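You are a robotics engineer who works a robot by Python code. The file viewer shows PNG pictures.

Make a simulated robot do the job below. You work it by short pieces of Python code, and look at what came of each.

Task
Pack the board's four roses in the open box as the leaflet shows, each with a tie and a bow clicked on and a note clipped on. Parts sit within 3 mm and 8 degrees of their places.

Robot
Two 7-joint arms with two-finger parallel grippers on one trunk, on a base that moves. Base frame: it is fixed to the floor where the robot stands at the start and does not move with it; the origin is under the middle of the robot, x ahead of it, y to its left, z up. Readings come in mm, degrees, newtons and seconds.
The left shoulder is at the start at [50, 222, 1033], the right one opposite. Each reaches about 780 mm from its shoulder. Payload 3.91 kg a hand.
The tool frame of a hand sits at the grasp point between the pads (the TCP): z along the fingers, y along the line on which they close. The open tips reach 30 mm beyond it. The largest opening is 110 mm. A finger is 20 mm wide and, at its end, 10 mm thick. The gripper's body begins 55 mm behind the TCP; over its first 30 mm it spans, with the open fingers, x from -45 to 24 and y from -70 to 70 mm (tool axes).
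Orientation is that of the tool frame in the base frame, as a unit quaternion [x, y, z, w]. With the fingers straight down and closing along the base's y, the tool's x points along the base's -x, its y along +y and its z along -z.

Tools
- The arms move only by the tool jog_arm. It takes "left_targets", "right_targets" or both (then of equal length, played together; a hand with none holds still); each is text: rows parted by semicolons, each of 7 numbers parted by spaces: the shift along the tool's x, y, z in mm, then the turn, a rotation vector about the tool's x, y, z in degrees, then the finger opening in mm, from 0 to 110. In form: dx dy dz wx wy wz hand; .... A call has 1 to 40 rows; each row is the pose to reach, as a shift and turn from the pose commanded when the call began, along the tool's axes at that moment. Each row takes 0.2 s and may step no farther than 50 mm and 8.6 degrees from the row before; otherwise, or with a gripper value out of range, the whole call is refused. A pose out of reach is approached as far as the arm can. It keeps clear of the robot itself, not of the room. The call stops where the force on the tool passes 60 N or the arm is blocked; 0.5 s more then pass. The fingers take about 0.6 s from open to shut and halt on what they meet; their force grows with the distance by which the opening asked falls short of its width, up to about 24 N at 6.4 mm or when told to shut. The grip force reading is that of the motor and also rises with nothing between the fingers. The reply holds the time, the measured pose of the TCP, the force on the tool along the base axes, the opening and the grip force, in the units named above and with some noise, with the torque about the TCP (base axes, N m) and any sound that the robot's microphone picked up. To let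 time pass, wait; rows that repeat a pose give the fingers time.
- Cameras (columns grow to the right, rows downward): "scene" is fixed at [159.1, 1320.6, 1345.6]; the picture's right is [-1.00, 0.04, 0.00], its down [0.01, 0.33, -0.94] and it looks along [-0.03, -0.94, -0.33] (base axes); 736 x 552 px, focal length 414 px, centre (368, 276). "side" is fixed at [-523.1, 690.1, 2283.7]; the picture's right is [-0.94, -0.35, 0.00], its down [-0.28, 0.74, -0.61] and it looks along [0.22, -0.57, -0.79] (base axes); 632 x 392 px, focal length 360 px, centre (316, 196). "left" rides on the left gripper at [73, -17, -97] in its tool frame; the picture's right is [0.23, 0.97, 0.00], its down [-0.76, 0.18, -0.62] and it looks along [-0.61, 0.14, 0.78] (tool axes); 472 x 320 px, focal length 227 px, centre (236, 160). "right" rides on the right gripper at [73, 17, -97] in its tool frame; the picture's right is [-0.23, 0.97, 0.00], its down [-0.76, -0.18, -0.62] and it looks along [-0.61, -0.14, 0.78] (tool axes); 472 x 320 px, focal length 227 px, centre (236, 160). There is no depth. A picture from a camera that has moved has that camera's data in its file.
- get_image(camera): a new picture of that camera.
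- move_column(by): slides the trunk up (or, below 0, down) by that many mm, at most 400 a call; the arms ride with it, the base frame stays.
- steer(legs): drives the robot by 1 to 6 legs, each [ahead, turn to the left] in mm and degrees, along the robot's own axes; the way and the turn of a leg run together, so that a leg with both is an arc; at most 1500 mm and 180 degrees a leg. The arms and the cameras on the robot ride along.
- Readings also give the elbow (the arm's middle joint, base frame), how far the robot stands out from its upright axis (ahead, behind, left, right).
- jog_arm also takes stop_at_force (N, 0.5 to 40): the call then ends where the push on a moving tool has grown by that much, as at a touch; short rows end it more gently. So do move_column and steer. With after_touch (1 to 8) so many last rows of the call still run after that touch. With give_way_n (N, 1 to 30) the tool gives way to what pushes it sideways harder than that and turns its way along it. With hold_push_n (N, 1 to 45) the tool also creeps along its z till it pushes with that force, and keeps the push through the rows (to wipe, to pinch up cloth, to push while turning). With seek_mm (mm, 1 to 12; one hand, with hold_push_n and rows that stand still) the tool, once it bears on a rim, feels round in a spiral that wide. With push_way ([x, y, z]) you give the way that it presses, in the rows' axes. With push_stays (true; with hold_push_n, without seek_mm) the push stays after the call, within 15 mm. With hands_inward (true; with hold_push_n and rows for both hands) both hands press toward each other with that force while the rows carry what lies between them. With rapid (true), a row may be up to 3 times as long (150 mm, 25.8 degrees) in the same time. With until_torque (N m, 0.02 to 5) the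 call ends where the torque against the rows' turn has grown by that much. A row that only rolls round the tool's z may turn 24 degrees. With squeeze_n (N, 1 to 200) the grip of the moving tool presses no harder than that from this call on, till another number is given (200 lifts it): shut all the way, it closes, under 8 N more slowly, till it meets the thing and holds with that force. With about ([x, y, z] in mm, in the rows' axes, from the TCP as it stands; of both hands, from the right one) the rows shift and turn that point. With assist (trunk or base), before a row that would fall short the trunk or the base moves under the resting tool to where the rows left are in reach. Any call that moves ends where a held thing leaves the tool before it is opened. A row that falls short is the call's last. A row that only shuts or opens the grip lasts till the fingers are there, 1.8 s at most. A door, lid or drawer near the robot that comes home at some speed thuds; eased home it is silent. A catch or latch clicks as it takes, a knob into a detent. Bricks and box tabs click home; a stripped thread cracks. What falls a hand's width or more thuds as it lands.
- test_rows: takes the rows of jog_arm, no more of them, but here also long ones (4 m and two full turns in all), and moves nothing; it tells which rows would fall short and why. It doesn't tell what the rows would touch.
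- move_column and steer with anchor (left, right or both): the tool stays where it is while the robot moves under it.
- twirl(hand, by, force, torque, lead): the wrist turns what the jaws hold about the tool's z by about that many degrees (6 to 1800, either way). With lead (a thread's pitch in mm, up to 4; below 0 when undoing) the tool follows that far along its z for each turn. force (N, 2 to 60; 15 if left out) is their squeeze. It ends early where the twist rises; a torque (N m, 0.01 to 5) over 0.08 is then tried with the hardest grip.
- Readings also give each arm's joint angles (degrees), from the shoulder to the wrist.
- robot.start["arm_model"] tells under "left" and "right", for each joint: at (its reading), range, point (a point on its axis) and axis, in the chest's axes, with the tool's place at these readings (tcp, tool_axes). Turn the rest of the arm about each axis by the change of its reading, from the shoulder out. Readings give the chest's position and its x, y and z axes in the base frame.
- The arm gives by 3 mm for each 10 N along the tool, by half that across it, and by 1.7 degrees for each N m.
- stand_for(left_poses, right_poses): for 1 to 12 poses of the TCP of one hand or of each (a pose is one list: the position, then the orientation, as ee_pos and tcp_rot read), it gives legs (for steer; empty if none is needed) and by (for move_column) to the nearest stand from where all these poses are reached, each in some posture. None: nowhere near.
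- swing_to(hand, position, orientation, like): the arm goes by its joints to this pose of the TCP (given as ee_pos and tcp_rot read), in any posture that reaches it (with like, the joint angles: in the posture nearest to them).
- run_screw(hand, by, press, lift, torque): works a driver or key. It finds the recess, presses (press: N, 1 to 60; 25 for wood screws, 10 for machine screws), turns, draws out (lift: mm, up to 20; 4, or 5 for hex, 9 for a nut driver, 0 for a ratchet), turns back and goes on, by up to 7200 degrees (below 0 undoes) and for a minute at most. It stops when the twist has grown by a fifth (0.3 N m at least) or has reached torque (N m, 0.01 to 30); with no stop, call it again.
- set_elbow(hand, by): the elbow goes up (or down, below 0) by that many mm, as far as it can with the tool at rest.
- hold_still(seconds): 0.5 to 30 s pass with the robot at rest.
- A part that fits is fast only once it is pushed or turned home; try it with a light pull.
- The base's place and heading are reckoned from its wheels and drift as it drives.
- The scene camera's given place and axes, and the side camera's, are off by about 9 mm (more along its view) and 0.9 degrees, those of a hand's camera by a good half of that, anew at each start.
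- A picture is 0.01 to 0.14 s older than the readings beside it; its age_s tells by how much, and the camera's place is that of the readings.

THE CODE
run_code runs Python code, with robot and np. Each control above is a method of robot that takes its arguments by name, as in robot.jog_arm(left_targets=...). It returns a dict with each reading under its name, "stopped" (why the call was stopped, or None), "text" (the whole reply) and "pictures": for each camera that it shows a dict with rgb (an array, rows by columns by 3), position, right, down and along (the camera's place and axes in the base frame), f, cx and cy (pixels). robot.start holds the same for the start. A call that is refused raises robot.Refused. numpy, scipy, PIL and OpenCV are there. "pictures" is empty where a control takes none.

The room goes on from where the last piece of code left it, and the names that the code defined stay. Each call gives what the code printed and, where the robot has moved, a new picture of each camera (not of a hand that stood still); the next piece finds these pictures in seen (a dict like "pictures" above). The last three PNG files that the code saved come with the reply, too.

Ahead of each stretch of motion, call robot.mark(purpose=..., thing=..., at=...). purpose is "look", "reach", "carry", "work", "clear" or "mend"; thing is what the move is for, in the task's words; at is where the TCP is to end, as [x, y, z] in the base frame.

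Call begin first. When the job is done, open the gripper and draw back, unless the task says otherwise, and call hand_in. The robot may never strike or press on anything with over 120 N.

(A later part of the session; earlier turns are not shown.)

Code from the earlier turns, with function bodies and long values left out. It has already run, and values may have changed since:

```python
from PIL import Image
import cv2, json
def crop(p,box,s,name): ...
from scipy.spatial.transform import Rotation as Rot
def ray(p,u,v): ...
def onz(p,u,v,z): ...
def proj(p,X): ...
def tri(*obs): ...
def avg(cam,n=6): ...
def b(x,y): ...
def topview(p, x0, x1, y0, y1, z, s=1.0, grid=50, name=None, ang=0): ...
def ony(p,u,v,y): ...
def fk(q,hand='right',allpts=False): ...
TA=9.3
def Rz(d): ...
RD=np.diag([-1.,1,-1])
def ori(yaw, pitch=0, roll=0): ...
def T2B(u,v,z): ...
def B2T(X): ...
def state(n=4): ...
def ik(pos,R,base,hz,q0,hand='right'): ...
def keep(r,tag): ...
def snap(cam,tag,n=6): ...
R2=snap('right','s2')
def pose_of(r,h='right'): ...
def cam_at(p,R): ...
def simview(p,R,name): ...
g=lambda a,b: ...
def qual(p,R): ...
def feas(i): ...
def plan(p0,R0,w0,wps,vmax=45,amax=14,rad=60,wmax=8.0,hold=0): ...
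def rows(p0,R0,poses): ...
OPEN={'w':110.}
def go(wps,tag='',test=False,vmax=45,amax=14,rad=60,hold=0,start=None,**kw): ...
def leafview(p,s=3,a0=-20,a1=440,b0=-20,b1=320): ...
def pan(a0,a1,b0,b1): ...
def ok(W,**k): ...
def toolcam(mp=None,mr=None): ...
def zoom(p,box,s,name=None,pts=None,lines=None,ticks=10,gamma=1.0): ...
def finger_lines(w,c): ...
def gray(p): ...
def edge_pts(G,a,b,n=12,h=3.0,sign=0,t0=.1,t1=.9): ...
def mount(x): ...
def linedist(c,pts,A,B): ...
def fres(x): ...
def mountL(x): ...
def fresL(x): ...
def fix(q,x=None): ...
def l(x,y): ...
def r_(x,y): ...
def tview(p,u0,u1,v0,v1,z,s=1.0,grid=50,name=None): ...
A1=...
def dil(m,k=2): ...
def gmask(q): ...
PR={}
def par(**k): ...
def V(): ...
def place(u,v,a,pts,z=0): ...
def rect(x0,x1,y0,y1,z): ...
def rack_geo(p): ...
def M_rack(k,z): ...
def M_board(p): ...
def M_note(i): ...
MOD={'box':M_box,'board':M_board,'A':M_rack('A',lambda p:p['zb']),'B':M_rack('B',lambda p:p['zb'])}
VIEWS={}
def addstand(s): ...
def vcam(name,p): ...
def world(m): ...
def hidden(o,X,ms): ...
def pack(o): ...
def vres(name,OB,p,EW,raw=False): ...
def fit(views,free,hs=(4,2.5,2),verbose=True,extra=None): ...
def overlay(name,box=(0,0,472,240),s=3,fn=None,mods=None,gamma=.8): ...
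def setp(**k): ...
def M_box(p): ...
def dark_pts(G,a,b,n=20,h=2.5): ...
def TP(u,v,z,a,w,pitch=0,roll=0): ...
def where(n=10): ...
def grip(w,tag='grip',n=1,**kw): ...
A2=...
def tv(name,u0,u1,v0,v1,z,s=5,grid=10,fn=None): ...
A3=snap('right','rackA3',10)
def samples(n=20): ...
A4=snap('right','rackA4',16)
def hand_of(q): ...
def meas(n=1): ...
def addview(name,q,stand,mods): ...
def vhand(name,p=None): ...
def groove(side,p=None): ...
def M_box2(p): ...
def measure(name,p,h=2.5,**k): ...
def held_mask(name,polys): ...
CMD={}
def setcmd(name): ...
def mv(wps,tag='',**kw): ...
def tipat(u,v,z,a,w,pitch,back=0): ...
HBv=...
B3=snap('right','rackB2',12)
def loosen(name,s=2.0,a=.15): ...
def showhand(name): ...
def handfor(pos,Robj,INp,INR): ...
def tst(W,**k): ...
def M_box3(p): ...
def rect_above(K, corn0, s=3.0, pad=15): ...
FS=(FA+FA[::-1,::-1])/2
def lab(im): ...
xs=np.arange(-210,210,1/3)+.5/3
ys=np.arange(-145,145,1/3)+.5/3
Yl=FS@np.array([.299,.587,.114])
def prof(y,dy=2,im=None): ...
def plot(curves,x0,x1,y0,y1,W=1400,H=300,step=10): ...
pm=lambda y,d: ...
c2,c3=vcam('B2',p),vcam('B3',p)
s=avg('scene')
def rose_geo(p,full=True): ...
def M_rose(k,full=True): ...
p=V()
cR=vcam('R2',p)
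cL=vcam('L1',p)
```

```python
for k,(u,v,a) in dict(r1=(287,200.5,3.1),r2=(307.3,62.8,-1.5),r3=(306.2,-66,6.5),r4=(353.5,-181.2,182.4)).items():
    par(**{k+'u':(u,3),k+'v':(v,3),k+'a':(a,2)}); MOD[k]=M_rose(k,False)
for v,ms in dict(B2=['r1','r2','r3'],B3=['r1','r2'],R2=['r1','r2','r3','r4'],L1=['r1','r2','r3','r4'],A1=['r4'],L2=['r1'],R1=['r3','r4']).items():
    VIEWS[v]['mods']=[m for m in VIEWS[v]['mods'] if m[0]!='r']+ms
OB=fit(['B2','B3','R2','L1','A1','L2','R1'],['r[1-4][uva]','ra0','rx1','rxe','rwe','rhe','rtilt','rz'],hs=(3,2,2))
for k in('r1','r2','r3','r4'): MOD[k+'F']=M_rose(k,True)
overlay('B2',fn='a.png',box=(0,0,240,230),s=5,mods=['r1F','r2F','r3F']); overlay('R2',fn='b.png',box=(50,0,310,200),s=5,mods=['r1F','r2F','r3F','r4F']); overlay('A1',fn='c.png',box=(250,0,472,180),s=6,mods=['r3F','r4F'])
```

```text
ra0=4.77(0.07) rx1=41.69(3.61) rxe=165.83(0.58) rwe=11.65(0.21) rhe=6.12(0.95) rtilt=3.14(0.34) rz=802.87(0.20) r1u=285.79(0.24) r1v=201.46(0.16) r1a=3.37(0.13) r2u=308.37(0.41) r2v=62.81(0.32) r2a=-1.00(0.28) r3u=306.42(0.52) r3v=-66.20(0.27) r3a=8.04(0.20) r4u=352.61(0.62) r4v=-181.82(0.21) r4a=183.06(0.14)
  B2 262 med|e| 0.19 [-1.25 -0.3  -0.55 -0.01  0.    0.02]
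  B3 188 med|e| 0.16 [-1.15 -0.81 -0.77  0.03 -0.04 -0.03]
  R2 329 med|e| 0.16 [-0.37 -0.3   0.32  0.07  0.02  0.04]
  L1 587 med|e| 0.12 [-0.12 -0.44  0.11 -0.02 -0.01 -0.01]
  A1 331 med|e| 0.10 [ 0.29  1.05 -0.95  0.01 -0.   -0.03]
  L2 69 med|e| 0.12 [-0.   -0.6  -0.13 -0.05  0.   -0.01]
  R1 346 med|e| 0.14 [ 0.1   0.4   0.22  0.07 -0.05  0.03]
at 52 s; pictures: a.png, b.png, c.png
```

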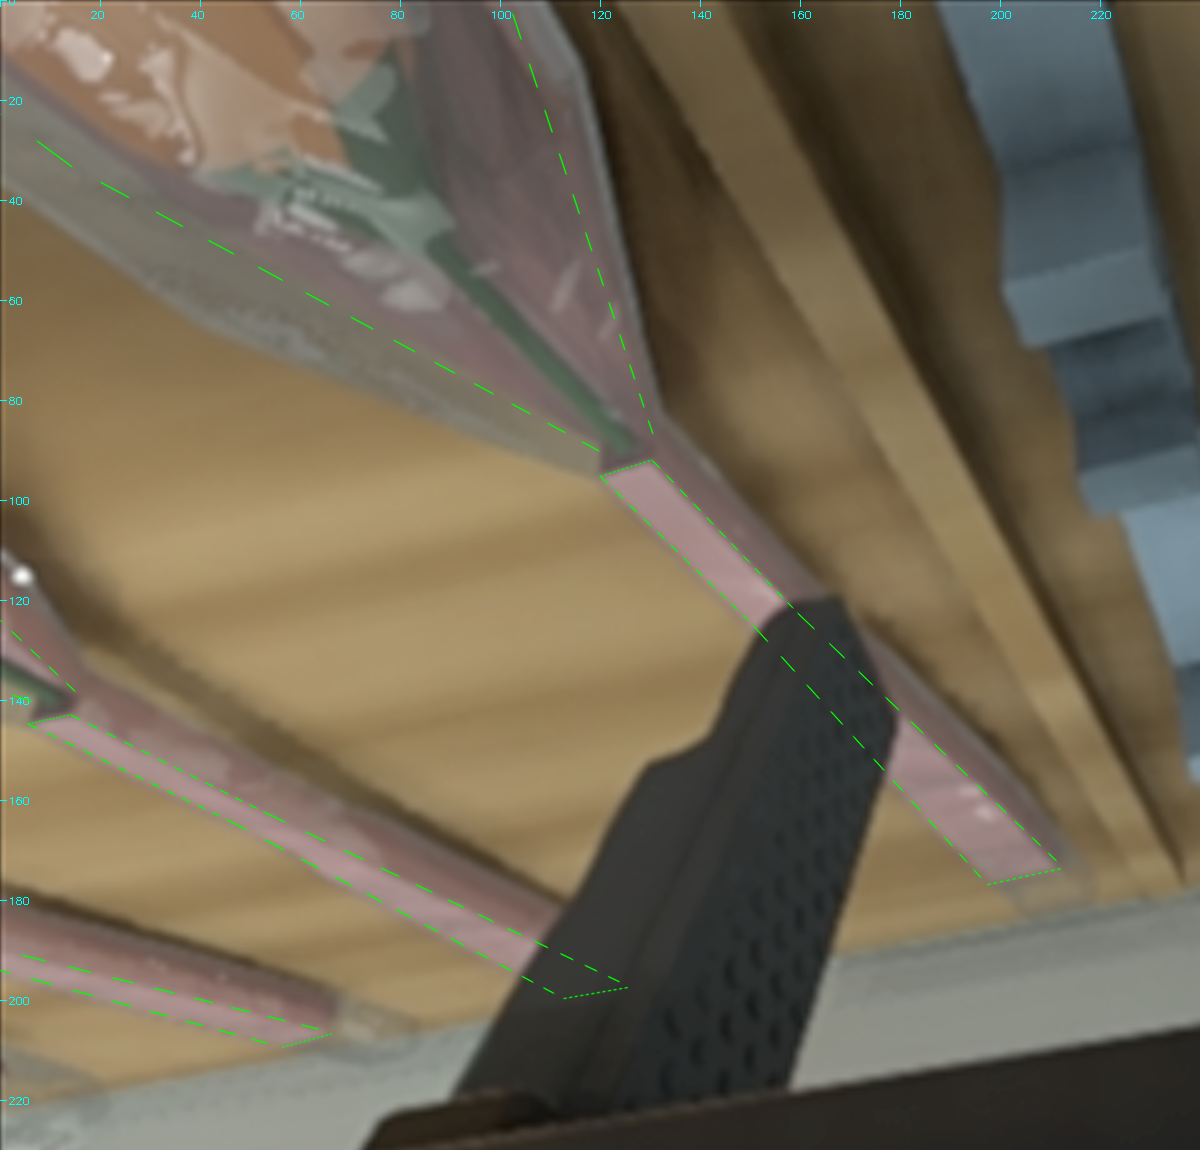

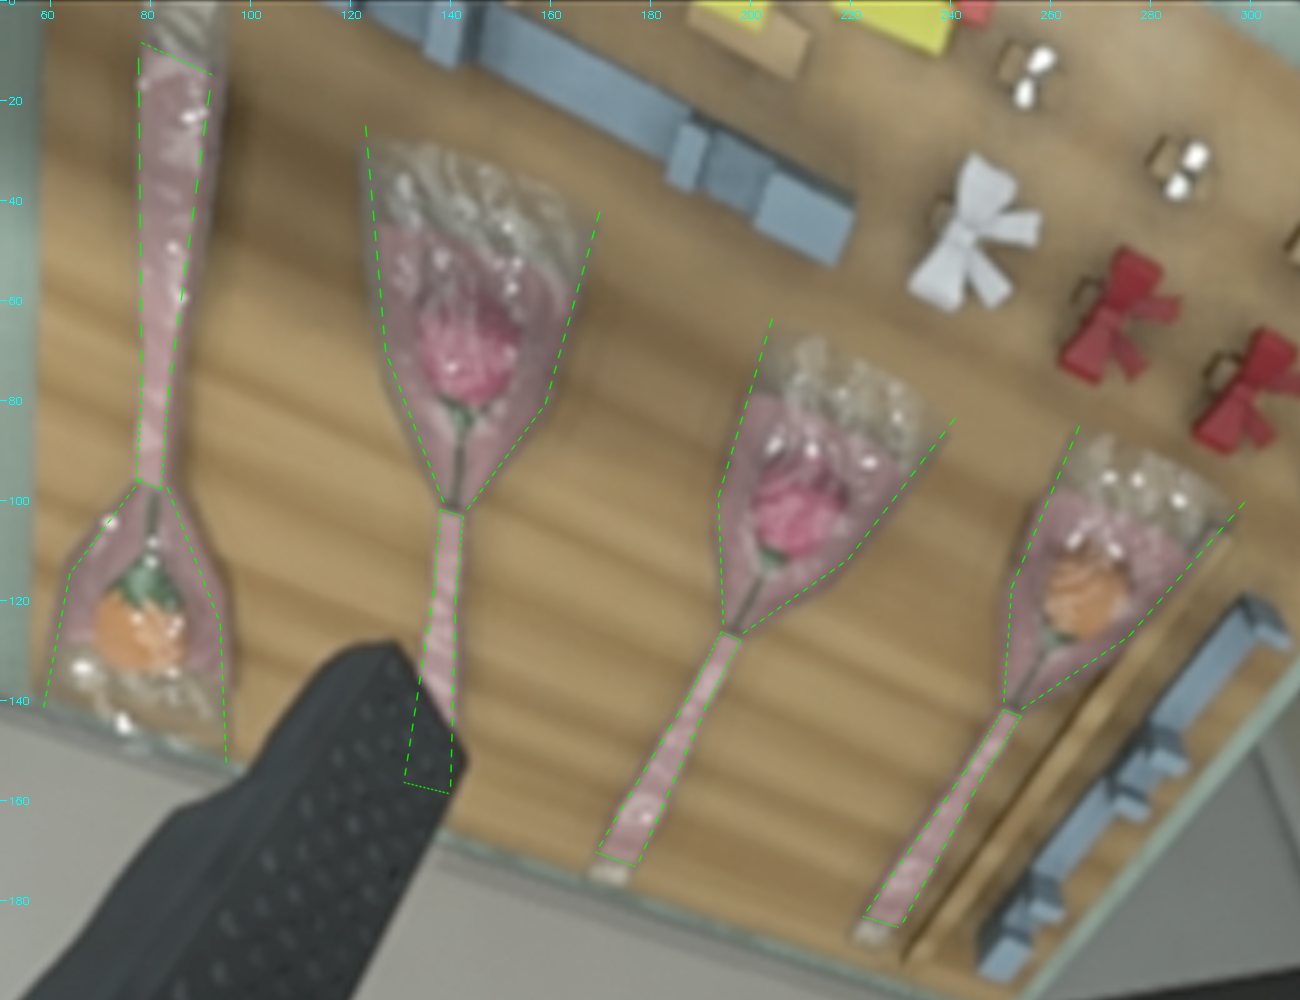

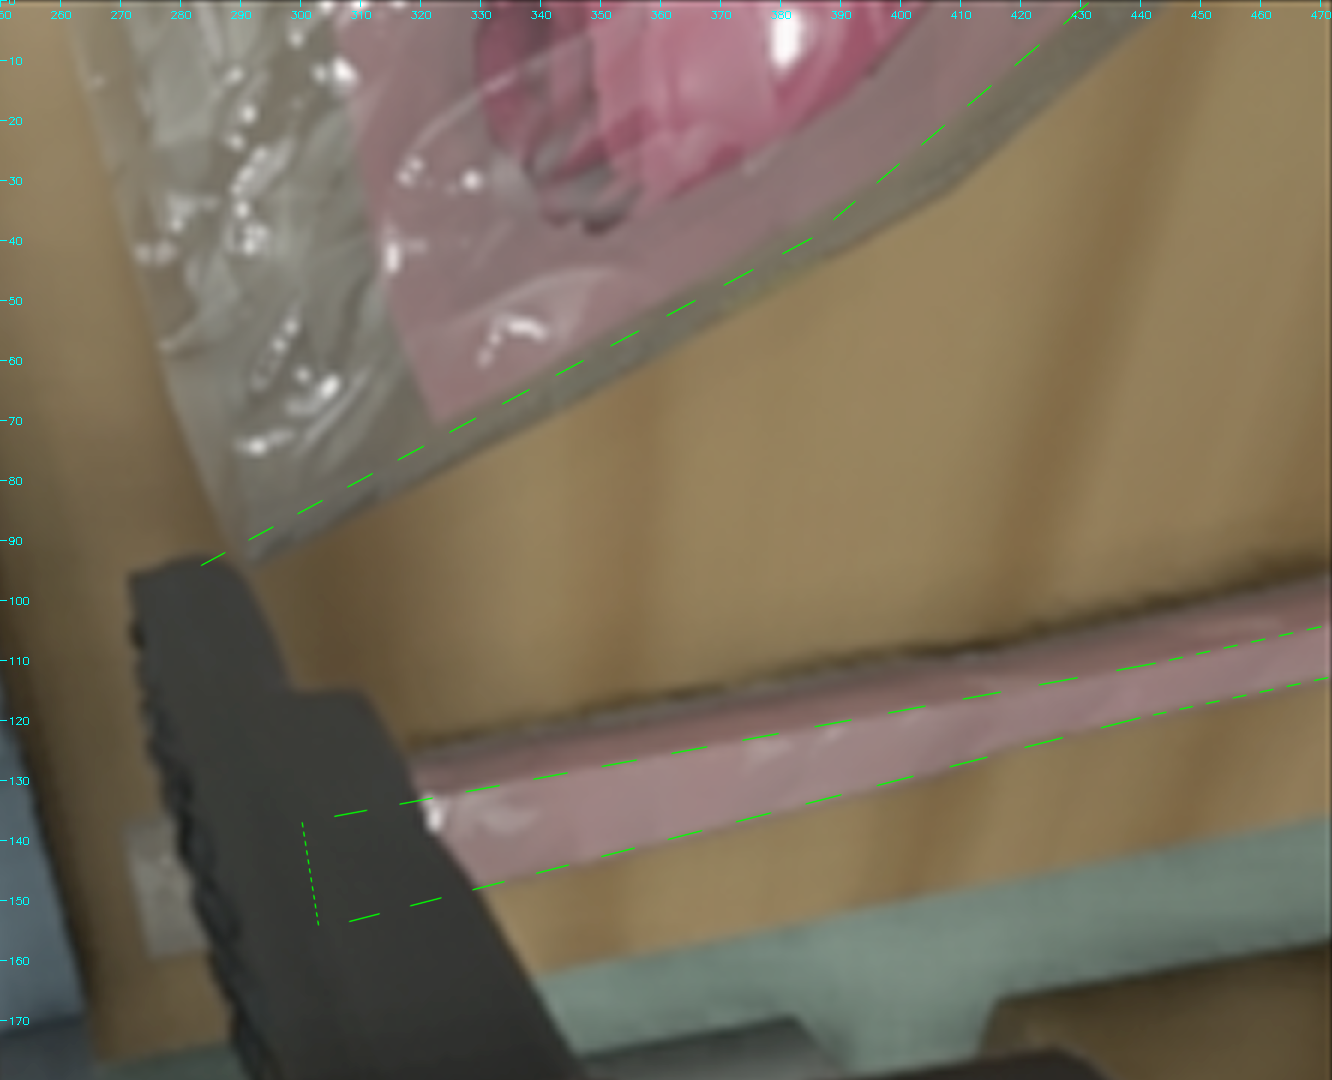

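```python
def rose_pose(k,p=None):
    p=p or V(); _,R,t=world(MOD[k](p)); return t,R
t2,Rr2=rose_pose('r2'); g2=t2+Rr2@[17,0,0]; a2=V()['r2a']-180; print(g2)
robot.mark(purpose='clear',thing='second rack',at=list(np.round(T2B(190,-393,905))))
r=grip(36,'open')
robot.mark(purpose='reach',thing='first pink rose',at=list(np.round(T2B(g2[0],g2[1],823))))
W=[TP(185,-392,900,-180,40,17),TP(260,-170,925,-180,50,5),TP(g2[0],g2[1],925,a2,60)]
if tst(W,rad=70):
    r=mv(W,'hover r2',rad=70)
    q=snap('right','r2h',16); addview('r2h',q,'s2',['board','r1','r2','r3','n1','n2','n3']); loosen('r2h',.9,.1); overlay('r2h',fn='a.png',mods=['board','r1F','r2F','r3F','n2','n3'])
    crop(avg('scene'),(190,230,300,300),10,'b.png')
```

```text
[325.34  62.51 801.94]
open | stopped: None | t 52.2
  R [631.3, -294.3, 823.4] [0.981, 0.078, -0.177, 0.019] F [0.7, -0.8, -0.4] T [-0.02, 0.02, -0.04] w 36.3 g 0.1 q [68.6, 115.7, -95.8, 92.1, -76.1, 84.6, 13.9]
16 every row is in reach
hover r2 | stopped: None | t 56.0
  R [706.8, 182.2, 926.4] [0.997, 0.074, 0.002, 0.0] F [0.0, 0.2, 0.1] T [0.01, -0.02, -0.02] w 60.1 g 0.2 q [80.7, 46.7, -67.6, 70.1, -101.7, 102.1, 62.9]
   ["right joints allow a turn about the tool's z of: [110.0, -230.0]", 'stops so far: 1']
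   at u,v,z [324.18  65.34 926.95] yaw 179.17 pitch -0.27 roll -0.05
at 56 s; pictures: scene, right, side, a.png, b.png
```

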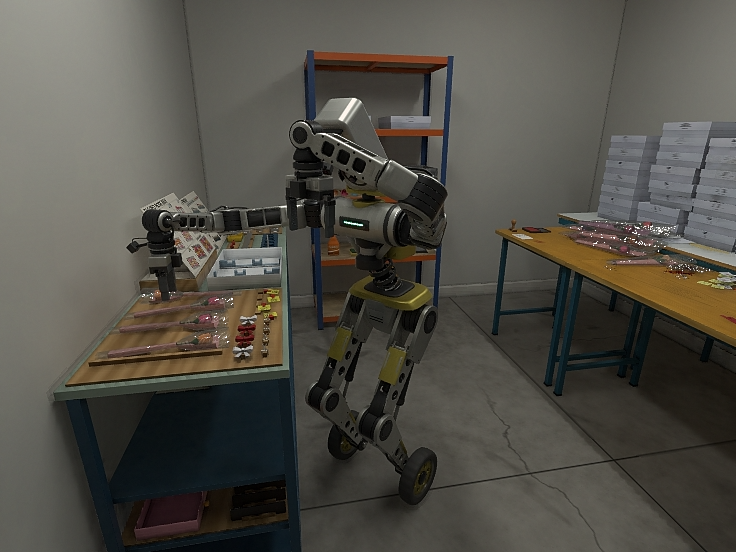

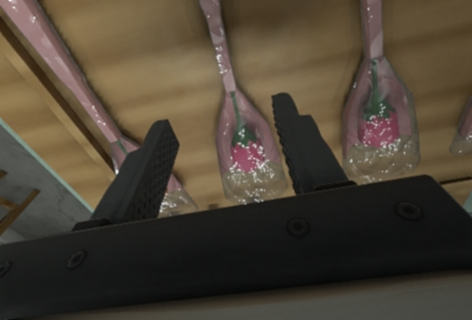

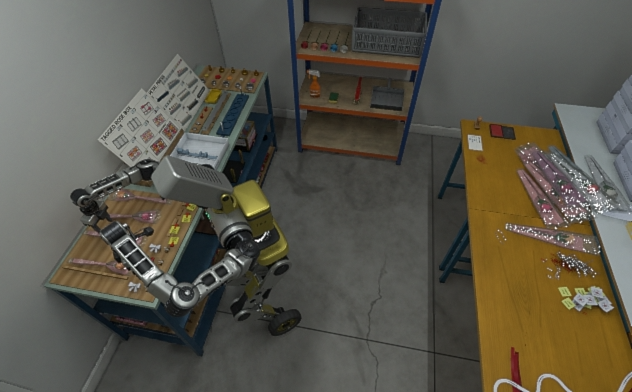

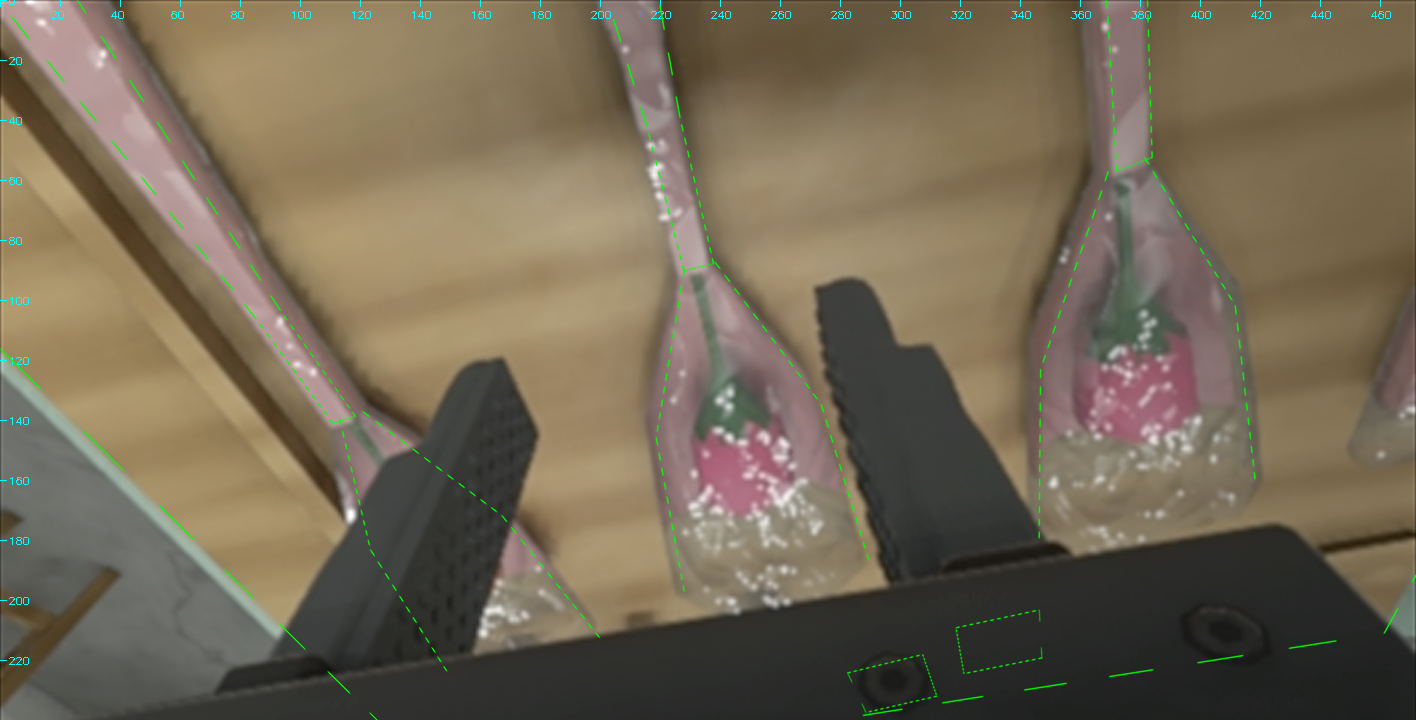

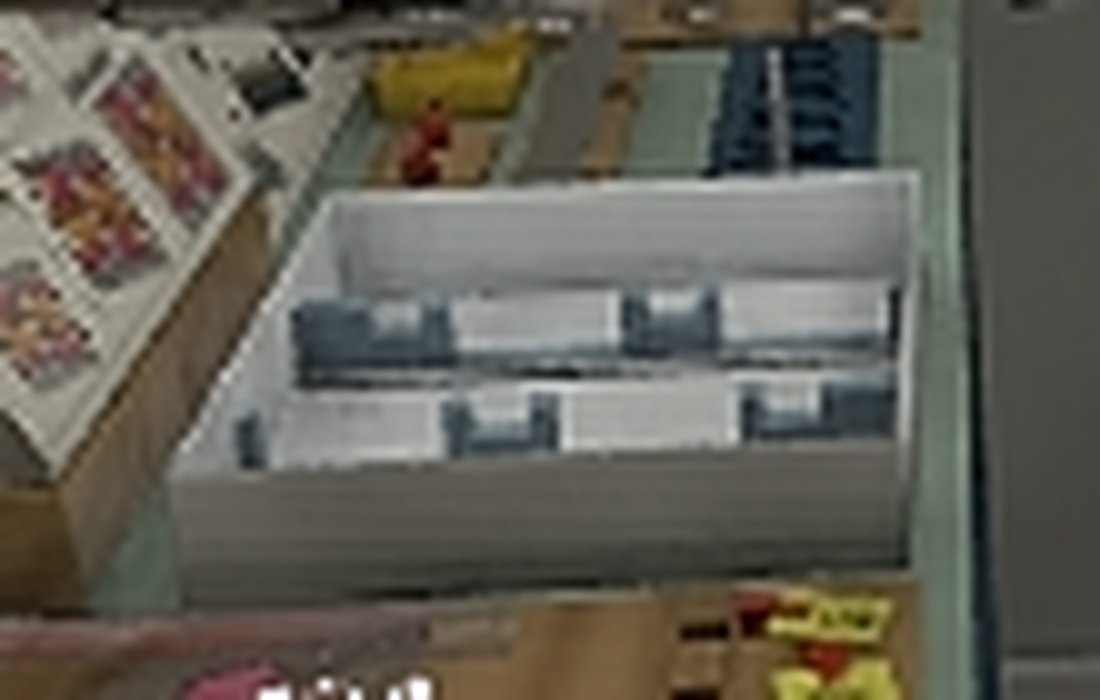

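```python
par(rx2=(72,10),rw2=(8,1.5),rh2=(6,1.5))
def rose_geo(p,full=True):
    a,x1,x2,w2,h2,xe,we,he=[p[k] for k in('ra0','rx1','rx2','rw2','rh2','rxe','rwe','rhe')]; ed=[]
    for s in(-1,1): ed+=[([0,s*a,a],[x1,s*a,a]),([x1,s*a,a],[x2,s*w2,h2]),([x2,s*w2,h2],[xe,s*we,he])]
    ed+=[([0,-a,a],[0,a,a]),([xe,-we,he],[xe,we,he])]
    if full:
        for s in(-1,1): ed+=[([-1,s*5.5,0],[p['rxk'],s*p['rwk'],p['rzw']]),([p['rxk'],s*p['rwk'],p['rzw']],[p['rxm'],s*p['rwm'],p['rzw']])]
    return ed,None
setp(rxk=-56,rwk=33,rxm=-139,rwm=42)
PR['r2h_1'][0]=-1
OB=fit(['r2h','B2','B3','R2','L1','A1','L2','R1'],['r[1-4][uva]','ra0','rx[12e]','r[wh][2e]','rtilt','rz','r2h_.'],hs=(3,2,2))
showhand('r2h')
overlay('r2h',fn='a.png',box=(180,0,440,210),s=5,mods=['r2F','r3F']); zoom(VIEWS['r2h']['q'],(180,0,440,210),5,'b.png')
```

```text
ra0=4.83(0.06) rx1=56.54(2.49) rxe=165.78(0.56) rwe=11.30(0.21) rhe=7.19(0.64) rtilt=3.59(0.25) rz=802.96(0.17) r1u=285.65(0.22) r1v=201.42(0.14) r1a=3.42(0.10) r2u=308.05(0.32) r2v=63.04(0.22) r2a=-1.11(0.20) r3u=306.27(0.38) r3v=-66.26(0.23) r3a=8.07(0.17) r4u=352.53(0.61) r4v=-181.88(0.21) r4a=182.98(0.14) rx2=74.01(4.70) rw2=6.97(0.31) rh2=5.94(0.30)
  r2h 175 med|e| 0.26 [ 1.46 -1.35 -1.    0.06  0.06 -0.06]
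  B2 258 med|e| 0.17 [-1.25 -0.3  -0.55 -0.01  0.    0.02]
  B3 185 med|e| 0.17 [-1.15 -0.81 -0.77  0.03 -0.04 -0.03]
  R2 321 med|e| 0.15 [-0.37 -0.3   0.32  0.07  0.02  0.04]
  L1 582 med|e| 0.12 [-0.12 -0.44  0.11 -0.02 -0.01 -0.01]
  A1 329 med|e| 0.10 [ 0.29  1.05 -0.95  0.01 -0.   -0.03]
  L2 67 med|e| 0.11 [-0.   -0.6  -0.13 -0.05  0.   -0.01]
  R1 342 med|e| 0.14 [ 0.1   0.4   0.22  0.07 -0.05  0.03]
r2h hand [325.4   63.78 925.95] yaw 179.11 pitch -0.22 roll -0.11  cmd [325.34  62.51 925.  ]
at 56 s; pictures: a.png, b.png
```

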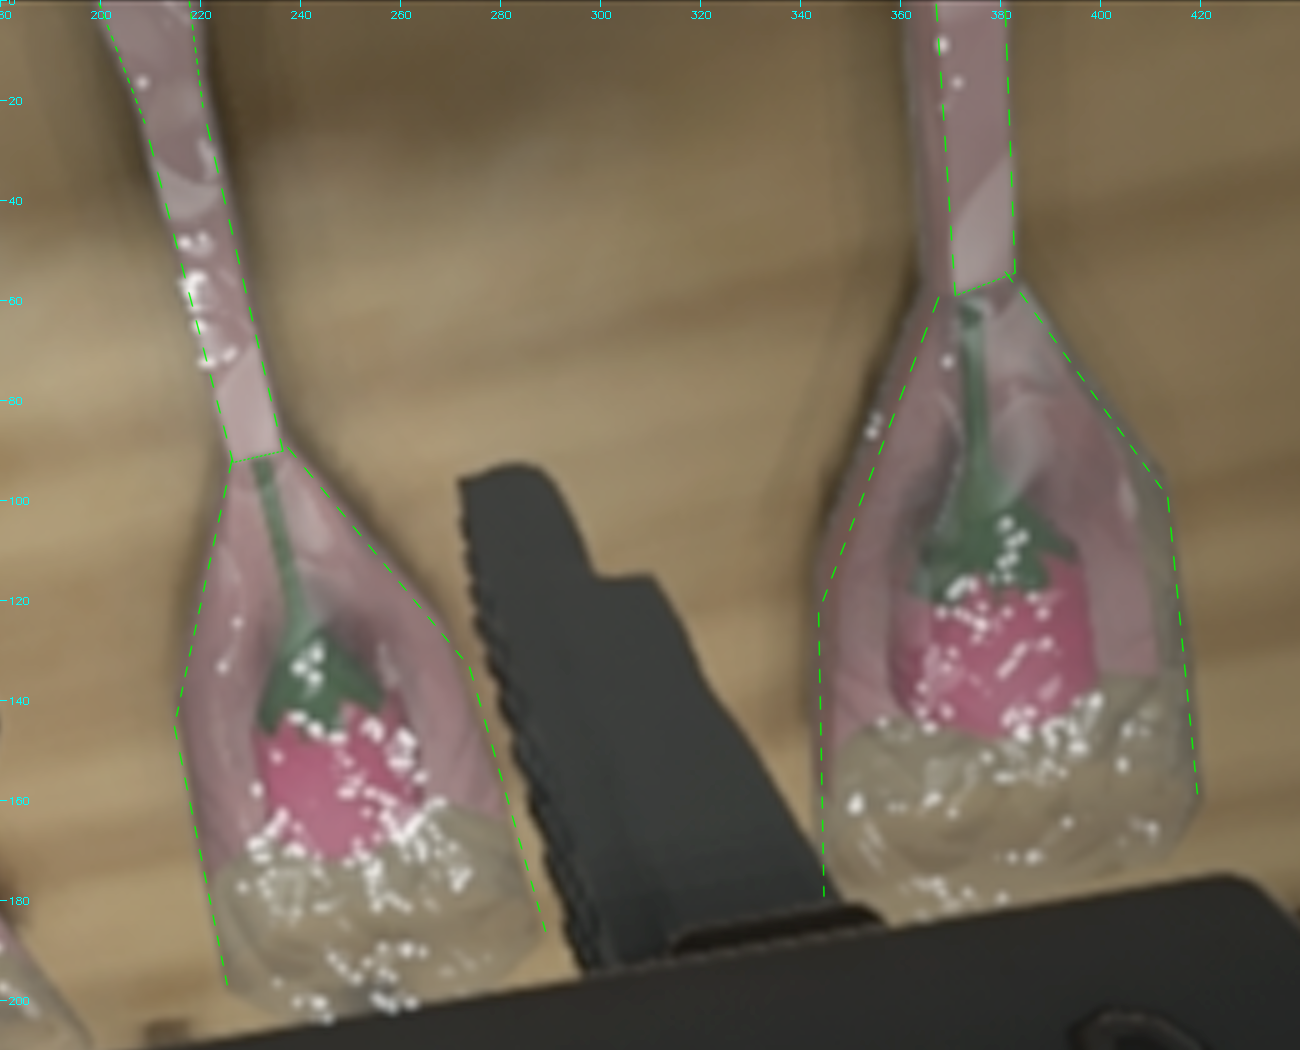

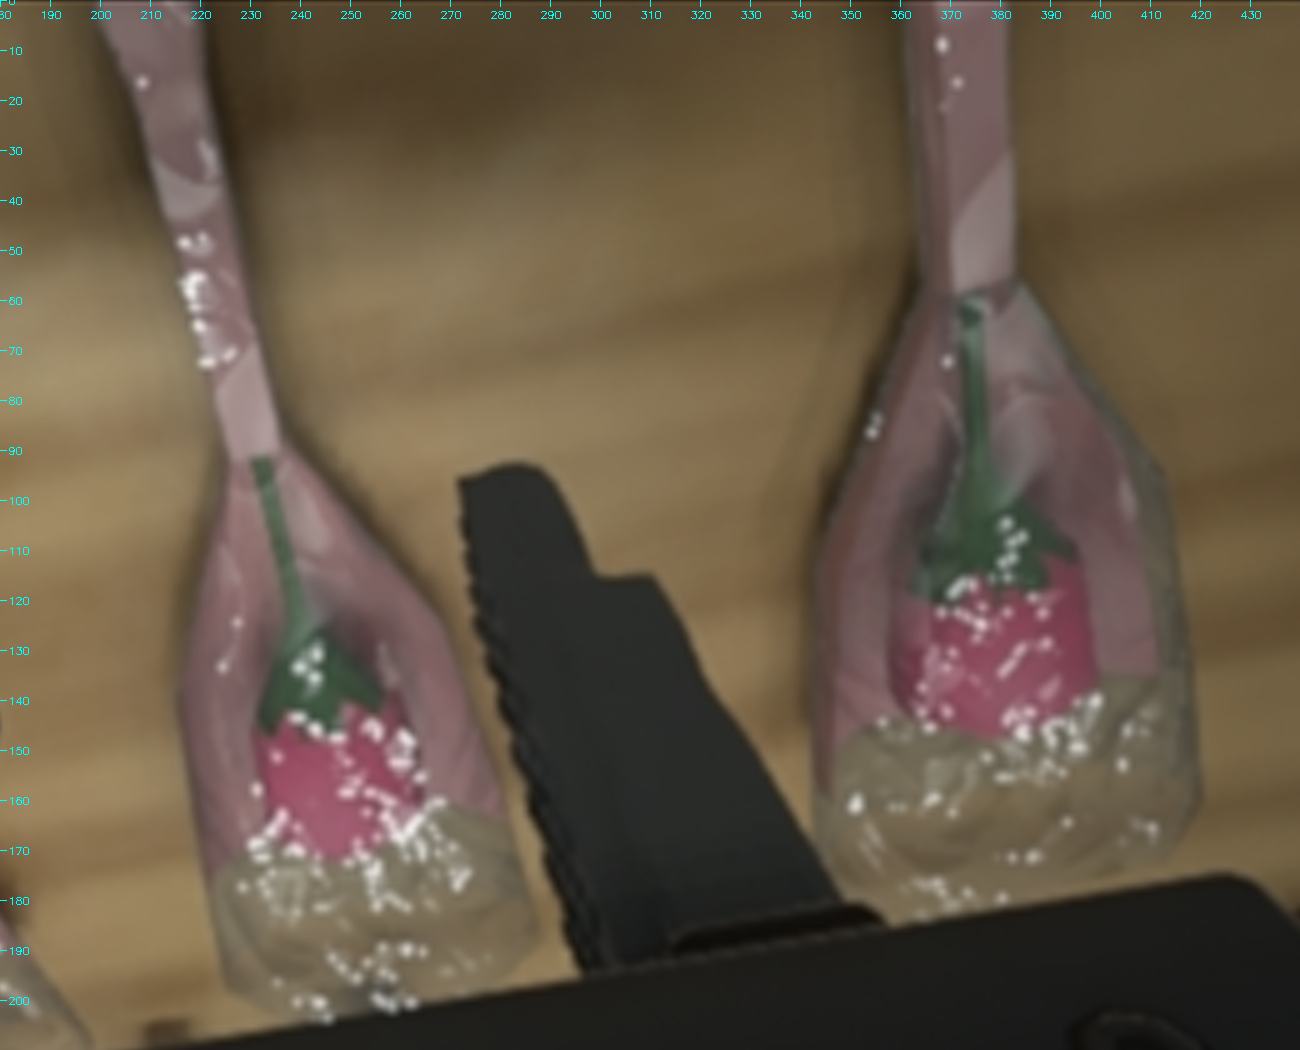

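```python
Image.fromarray(np.hstack([zoom(A1,(275,75,310,110),10,ticks=5),zoom(A2,(295,130,330,165),10,ticks=5),zoom(A3,(315,85,350,120),10,ticks=5),zoom(VIEWS['r2h']['q'],(400,142,435,177),10,ticks=5)])).save('a.png')
Image.fromarray(np.hstack([zoom(A1,(260,125,340,170),8,ticks=5),zoom(A4,(270,145,350,190),8,ticks=5)])).save('b.png')
p=V()
def inrose(k,X): t,R=rose_pose(k); return R.T@(X-t)
X,e=tri((vcam('A1',p),291,94.5),(vcam('A2',p),313,151),(vcam('A3',p),332,107),(vcam('r2h',p),420.3,160.5)); print(X,e,inrose('r3',X))
```

```text
[ 179.54 -124.94  815.92] [0.4, 0.2, 0.7, 0.5] [-134.26  -40.32    4.56]
at 56 s; pictures: a.png, b.png
```

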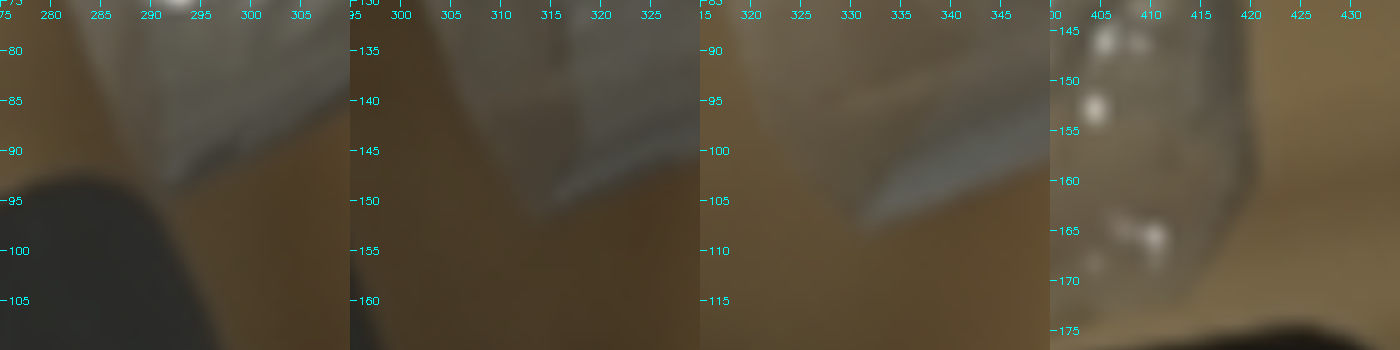

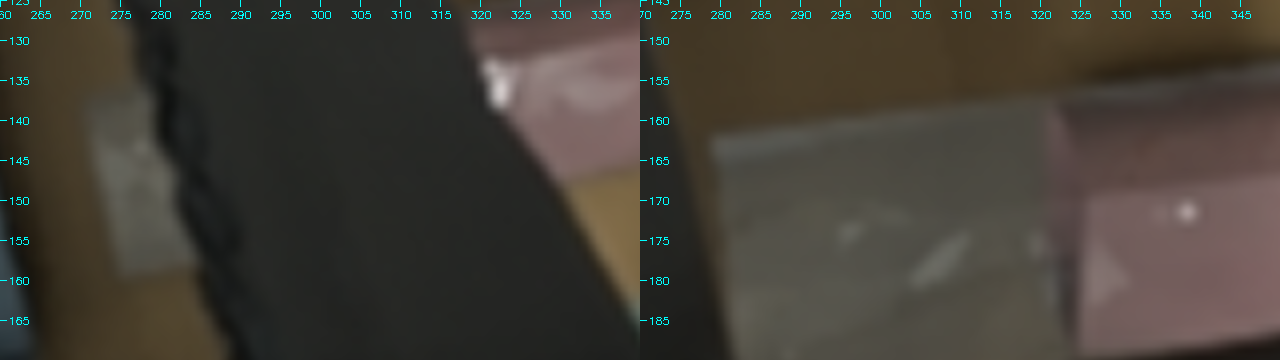

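```python
cA1,cA4=vcam('A1',p),vcam('A4',p)
X,e=tri((cA1,271,136.3),(cA4,278.8,162)); print('film end bottom',X,e,inrose('r4',X))
for z in(784.7,786):
    print(inrose('r4',onz(cA1,271,136.3,z)),inrose('r4',onz(cA4,278.8,162,z)),'pink bottom',inrose('r4',onz(cA4,320.3,157.7,z+1)))
for z in(798,800): print('top',inrose('r4',onz(cA1,274.7,159.8,z)),inrose('r4',onz(cA4,325.5,169.5,z)))
ch=vcam('r2h',p)
for uv in((225.3,198.5),(288,187.5)): print(inrose('r2',onz(ch,*uv,815.9)))
```

```text
film end bottom [ 158.34 -182.62  782.92] [0.7, 0.7] [194.84  -9.34  -7.84]
[194.16 -10.96  -6.1 ] [195.44 -10.41  -6.02] pink bottom [165.55  -8.93  -6.89]
[194.07 -11.83  -4.8 ] [195.46 -11.52  -4.71] pink bottom [165.88 -10.06  -5.57]
top [195.6   10.71   7.32] [164.87  -8.26   5.39]
top [195.44   9.04   9.31] [165.44 -10.19   7.43]
[-133.77   41.18    4.57]
[-132.89  -39.62    4.62]
at 56 s; pictures: none, as the robot has not moved
```

```python
REL_STEM=Rz(180)@RD; REL_HEAD=RD
def rel(t,R,off,Rrel,w): return (T2B(*(t+R@np.array(off,float))),Rz(TA)@R@Rrel,w)
t2,Rr2=rose_pose('r2'); setcmd('r2h')
W=[rel(t2,Rr2,[17,0,62],REL_STEM,34),rel(t2,Rr2,[17,0,21],REL_STEM,28)]
r=mv(W,'down r2',vmax=20,amax=9)
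q=snap('right','r2g',12); addview('r2g',q,'s2',['r2','r3']); loosen('r2g',1.5,.1)
def fromcmd(name,s=.5,a=.12):
    """prior of a view's hand pose = the commanded chain"""
    Vw=VIEWS[name]; Vw['hand']=(CMD['p'].copy(),CMD['R'].copy()); Vw['stand']='ref'
    for i in range(6): par(**{'%s_%d'%(name,i):(0,s if i<3 else a)})
fromcmd('r2g'); overlay('r2g',fn='a.png',mods=['r2F','r3F'])
```

```text
down r2 | stopped: None | t 58.1
  R [708.6, 178.8, 822.7] [0.997, 0.073, -0.034, 0.003] F [0.3, -0.4, 0.7] T [-0.04, 0.03, -0.04] w 28.9 g 0.1 q [70.5, 44.9, -69.4, 63.8, -102.0, 91.8, 58.6]
   ["right joints allow a turn about the tool's z of: [110.0, -230.0]", 'stops so far: 1']
   at u,v,z [325.2   61.37 823.18] yaw 179.10 pitch 3.82 roll 0.09
at 58 s; pictures: scene, right, side, a.png
```

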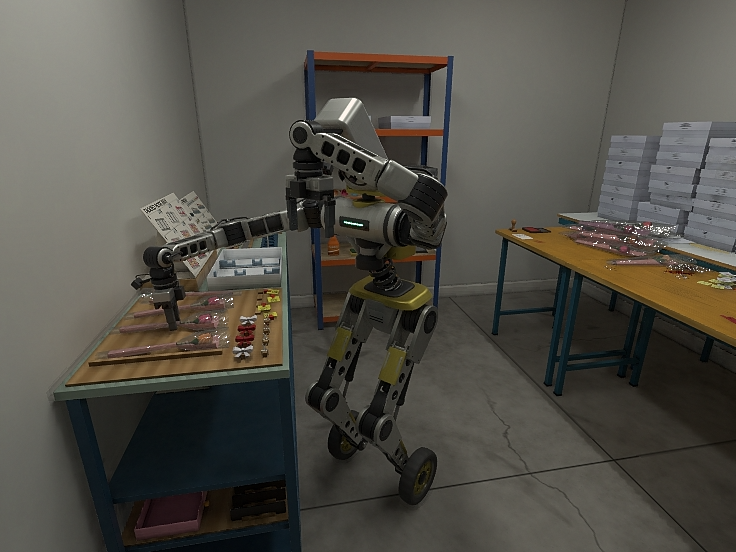

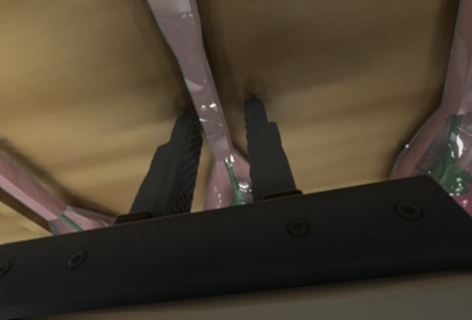

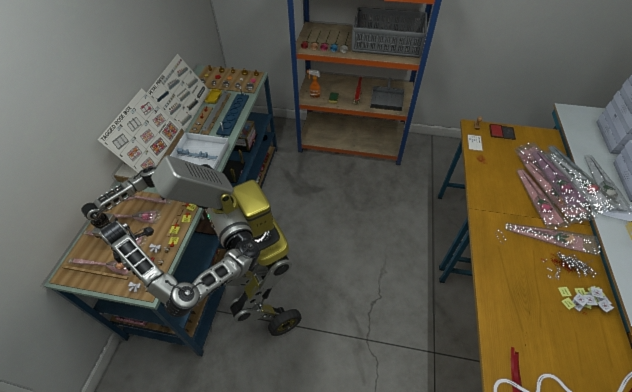

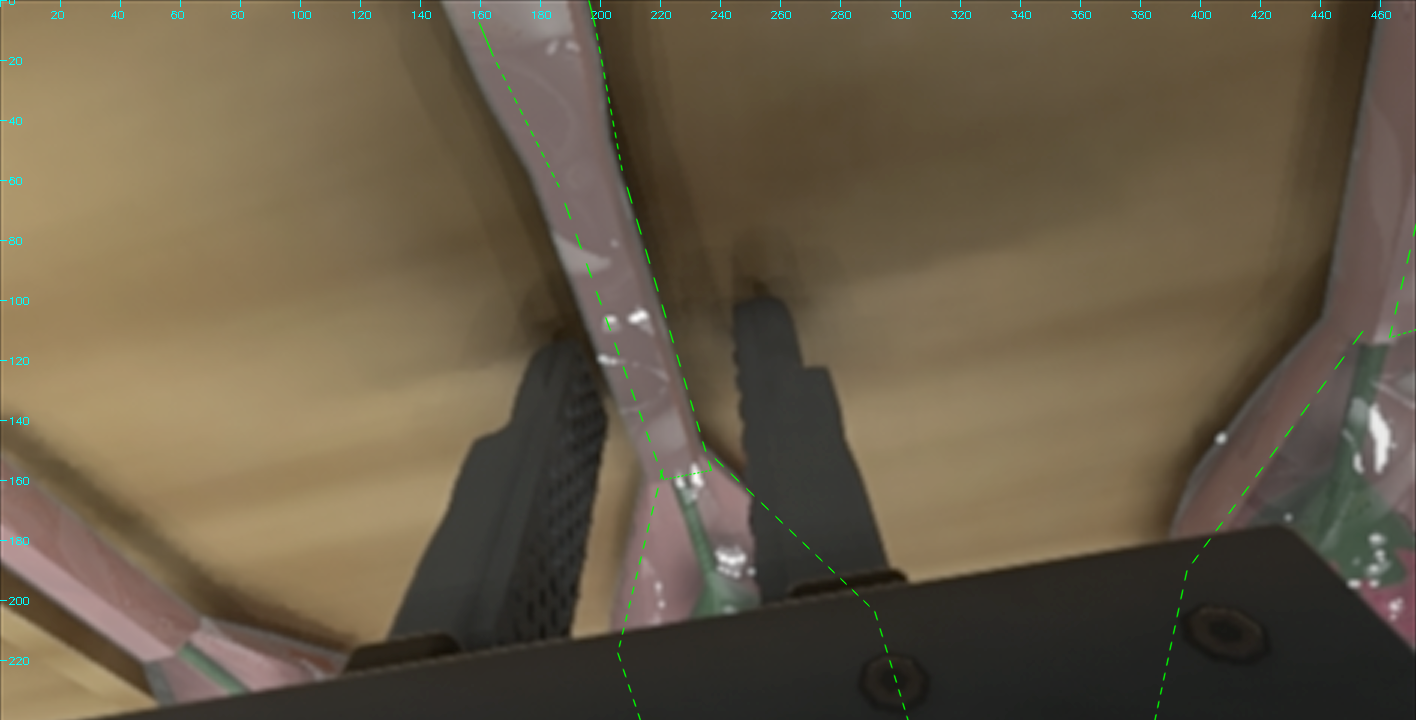

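```python
r=robot.jog_arm(right_targets='0 -2.6 0 0 0 0 24; 0 -2.6 0 0 0 0 0; 0 -2.6 0 0 0 0 0; 0 -2.6 0 0 0 0 0',squeeze_n=14); OPEN['w']=0; keep(r,'grip'); where()
q=snap('right','r2held',16); Image.fromarray(np.hstack([zoom(VIEWS['r2g']['q'],(130,0,290,215),4.5),zoom(q,(130,0,290,215),4.5)])).save('a.png')
```

```text
grip | stopped: None | t 59.5
  R [708.3, 182.3, 822.4] [0.997, 0.074, -0.034, 0.004] F [-0.4, 0.1, 0.1] T [0.0, -0.03, 0.01] w 11.2 g 12.9 q [70.7, 44.3, -69.5, 63.3, -102.1, 91.9, 58.6]
   at u,v,z [325.5   64.65 822.83] yaw 179.15 pitch 3.80 roll 0.13
at 60 s; pictures: scene, right, side, a.png
```

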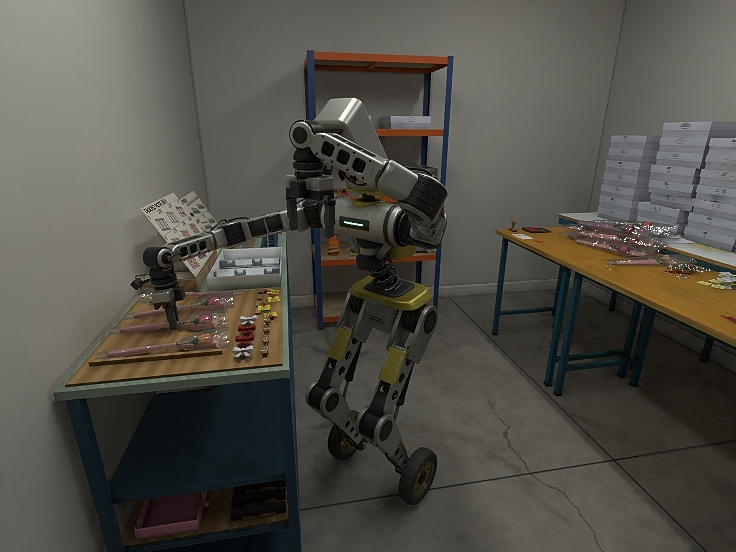

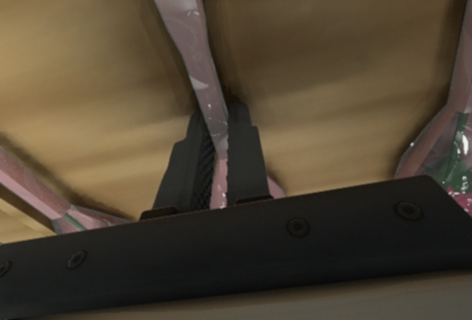

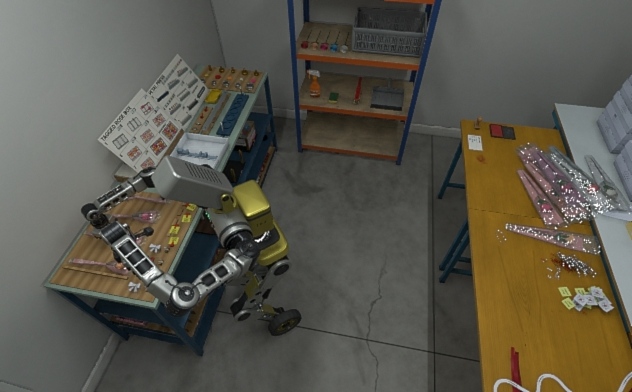

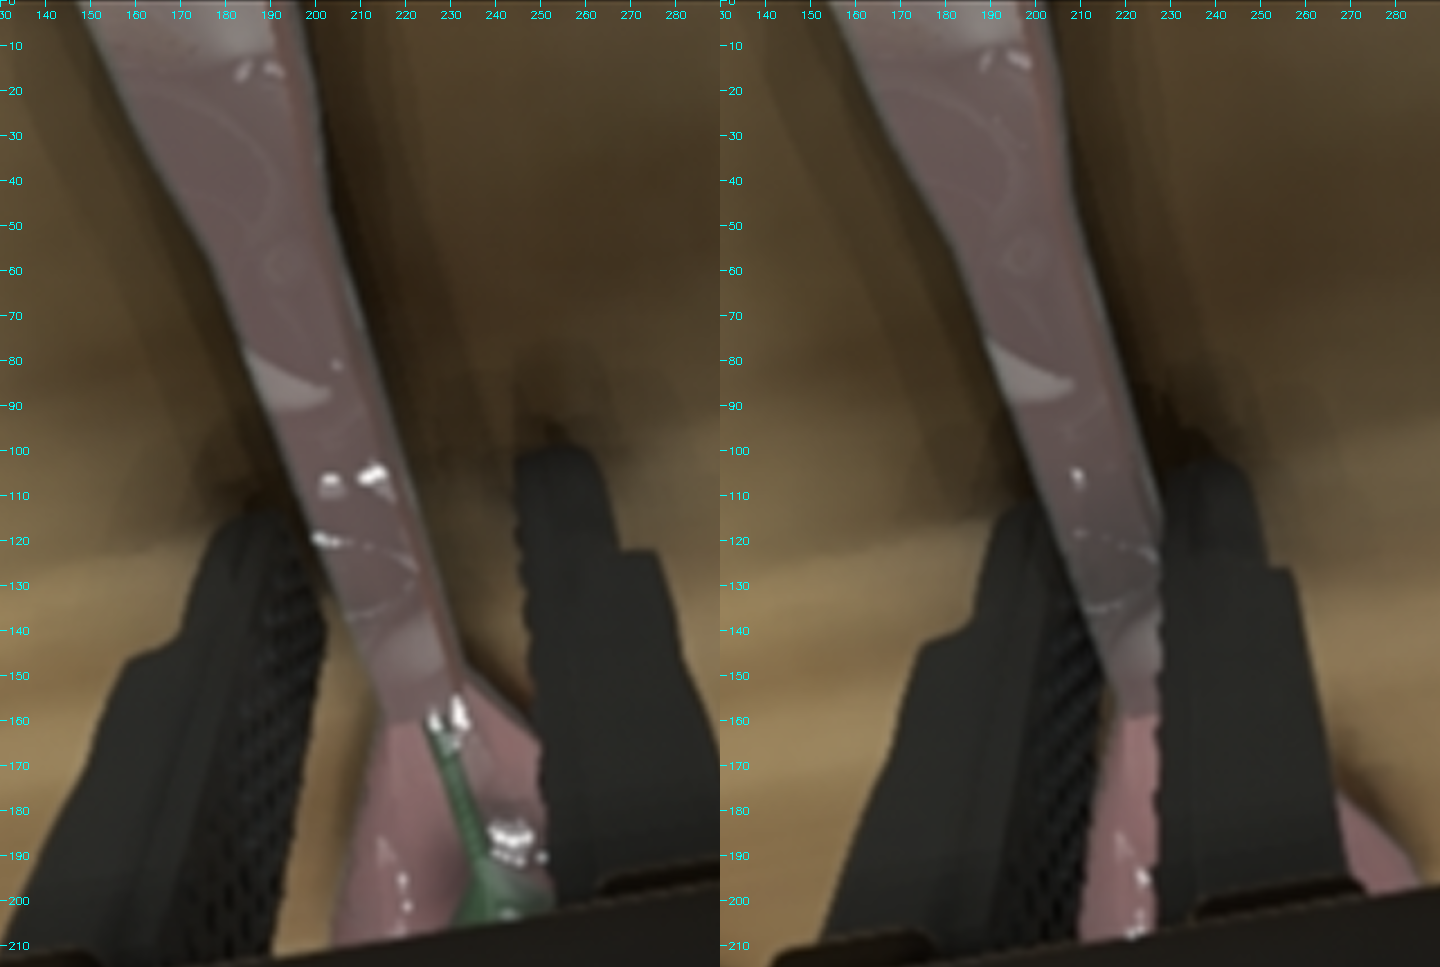

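```python
par(raf=(5.6,.4),rx1=(55,3),rx2=(75,6),rw2=(8.5,1.5),rh2=(6.5,1.5),rwe=(11.8,1),rhe=(7,1),rxe=(165.6,.5),ra0=(4.9,.2))
def rose_geo(p,full=True):
    a,ap,x1,x2,w2,h2,xe,we,he=[p[k] for k in('raf','ra0','rx1','rx2','rw2','rh2','rxe','rwe','rhe')]; ed=[];sd=[]
    for s in(-1,1):
        for t in(1,-1):
            ed+=[([1,s*a,t*a],[x1,s*a,t*a]),([x1,s*a,t*a],[x2,s*w2,t*h2]),([x2,s*w2,t*h2],[xe,s*we,t*he])]; sd+=[np.array([0,-s*t,0])]*3
    ed+=[([0,-ap,ap],[0,ap,ap]),([xe,-we+1,he-.7],[xe,we-1,he-.7])]; sd+=[None,None]
    if full:
        for s in(-1,1):
            for t in(4.6,-4.6): ed+=[([0,s*a,np.sign(t)*a],[p['rxk'],s*p['rwk'],t]),([p['rxk'],s*p['rwk'],t],[-134.3,s*p['rwm'],t])]; sd+=[np.array([0,-s*np.sign(t),0])]*2
    return ed,sd
def M_rose(k,full=True):
    def f(p):
        ed,side=rose_geo(p,full); t=p.get(k+'t',p['rtilt']); z=p.get(k+'z',p['rz'])
        return dict(pose=(p[k+'u'],p[k+'v'],p[k+'a'],z,Rot.from_euler('YX',[t,p.get(k+'r',0)],degrees=True).as_matrix()),ed=ed,bx=[],side=side)
    return f
for k in('r1','r2','r3','r4'): MOD[k]=M_rose(k,False); MOD[k+'F']=M_rose(k,True)
setp(rwm=40.4,rxk=-52,rwk=31.5)
addview('r2g',VIEWS['r2g']['q'],'s2',['r1','r2','r3']); loosen('r2g',.9,.1)
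PR['r2g_1'][0]=-1.5
RV=['r2g','r2h','B2','B3','R2','L1','A1','L2','R1']
OB=fit(RV,['r[1-4][uva]','ra[0f]','rx[12e]','r[wh][2e]','rtilt','rz','r2[gh]_.','B[23]_.','B[uva]'],hs=(3,2,2))
hg,Rg=showhand('r2g'); t2,Rr2=rose_pose('r2'); print('rose origin in tool',Rg.T@(t2-hg),'\n',Rg.T@Rr2)
overlay('r2g',fn='a.png',mods=['r1F','r2F','r3F']); overlay('r2h',fn='b.png',mods=['r1F','r2F','r3F'])
```

```text
Bu=316.13(0.16) Bv=281.56(0.11) Ba=179.63(0.07) ra0=5.07(0.18) rx1=58.52(0.74) rxe=165.60(0.37) rwe=10.42(0.26) rhe=8.02(0.30) rtilt=3.38(0.09) rz=802.32(0.18) r1u=285.80(0.28) r1v=201.72(0.16) r1a=3.33(0.11) r2u=308.49(0.32) r2v=63.05(0.21) r2a=-1.01(0.14) r3u=306.09(0.35) r3v=-66.30(0.25) r3a=7.92(0.19) r4u=352.50(0.45) r4v=-181.49(0.24) r4a=183.10(0.15) rx2=72.15(0.96) rw2=7.64(0.10) rh2=5.97(0.16) raf=5.26(0.03)
  r2g 130 med|e| 0.21 [ 2.25 -0.9  -0.84 -0.1  -0.02  0.03]
  r2h 171 med|e| 0.16 [ 1.87 -1.02 -0.15 -0.01  0.01 -0.07]
  B2 261 med|e| 0.16 [-1.25 -0.34 -0.64 -0.02 -0.03  0.02]
  B3 196 med|e| 0.17 [-1.52 -0.85 -0.54 -0.01 -0.06 -0.08]
  R2 325 med|e| 0.18 [-0.37 -0.3   0.32  0.07  0.02  0.04]
  L1 587 med|e| 0.12 [-0.12 -0.44  0.11 -0.02 -0.01 -0.01]
  A1 330 med|e| 0.10 [ 0.29  1.05 -0.95  0.01 -0.   -0.03]
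  L2 67 med|e| 0.13 [-0.   -0.6  -0.13 -0.05  0.   -0.01]
  R1 345 med|e| 0.15 [ 0.1   0.4   0.22  0.07 -0.05  0.03]
r2g hand [327.27  60.12 822.35] yaw 179.13 pitch 3.81 roll 0.20  cmd [326.33  62.69 822.85]
rose origin in tool [-17.46  -2.71  21.22] 
 [[ 1.    0.   -0.01]
 [ 0.   -1.    0.  ]
 [-0.01 -0.   -1.  ]]
at 60 s; pictures: a.png, b.png
```

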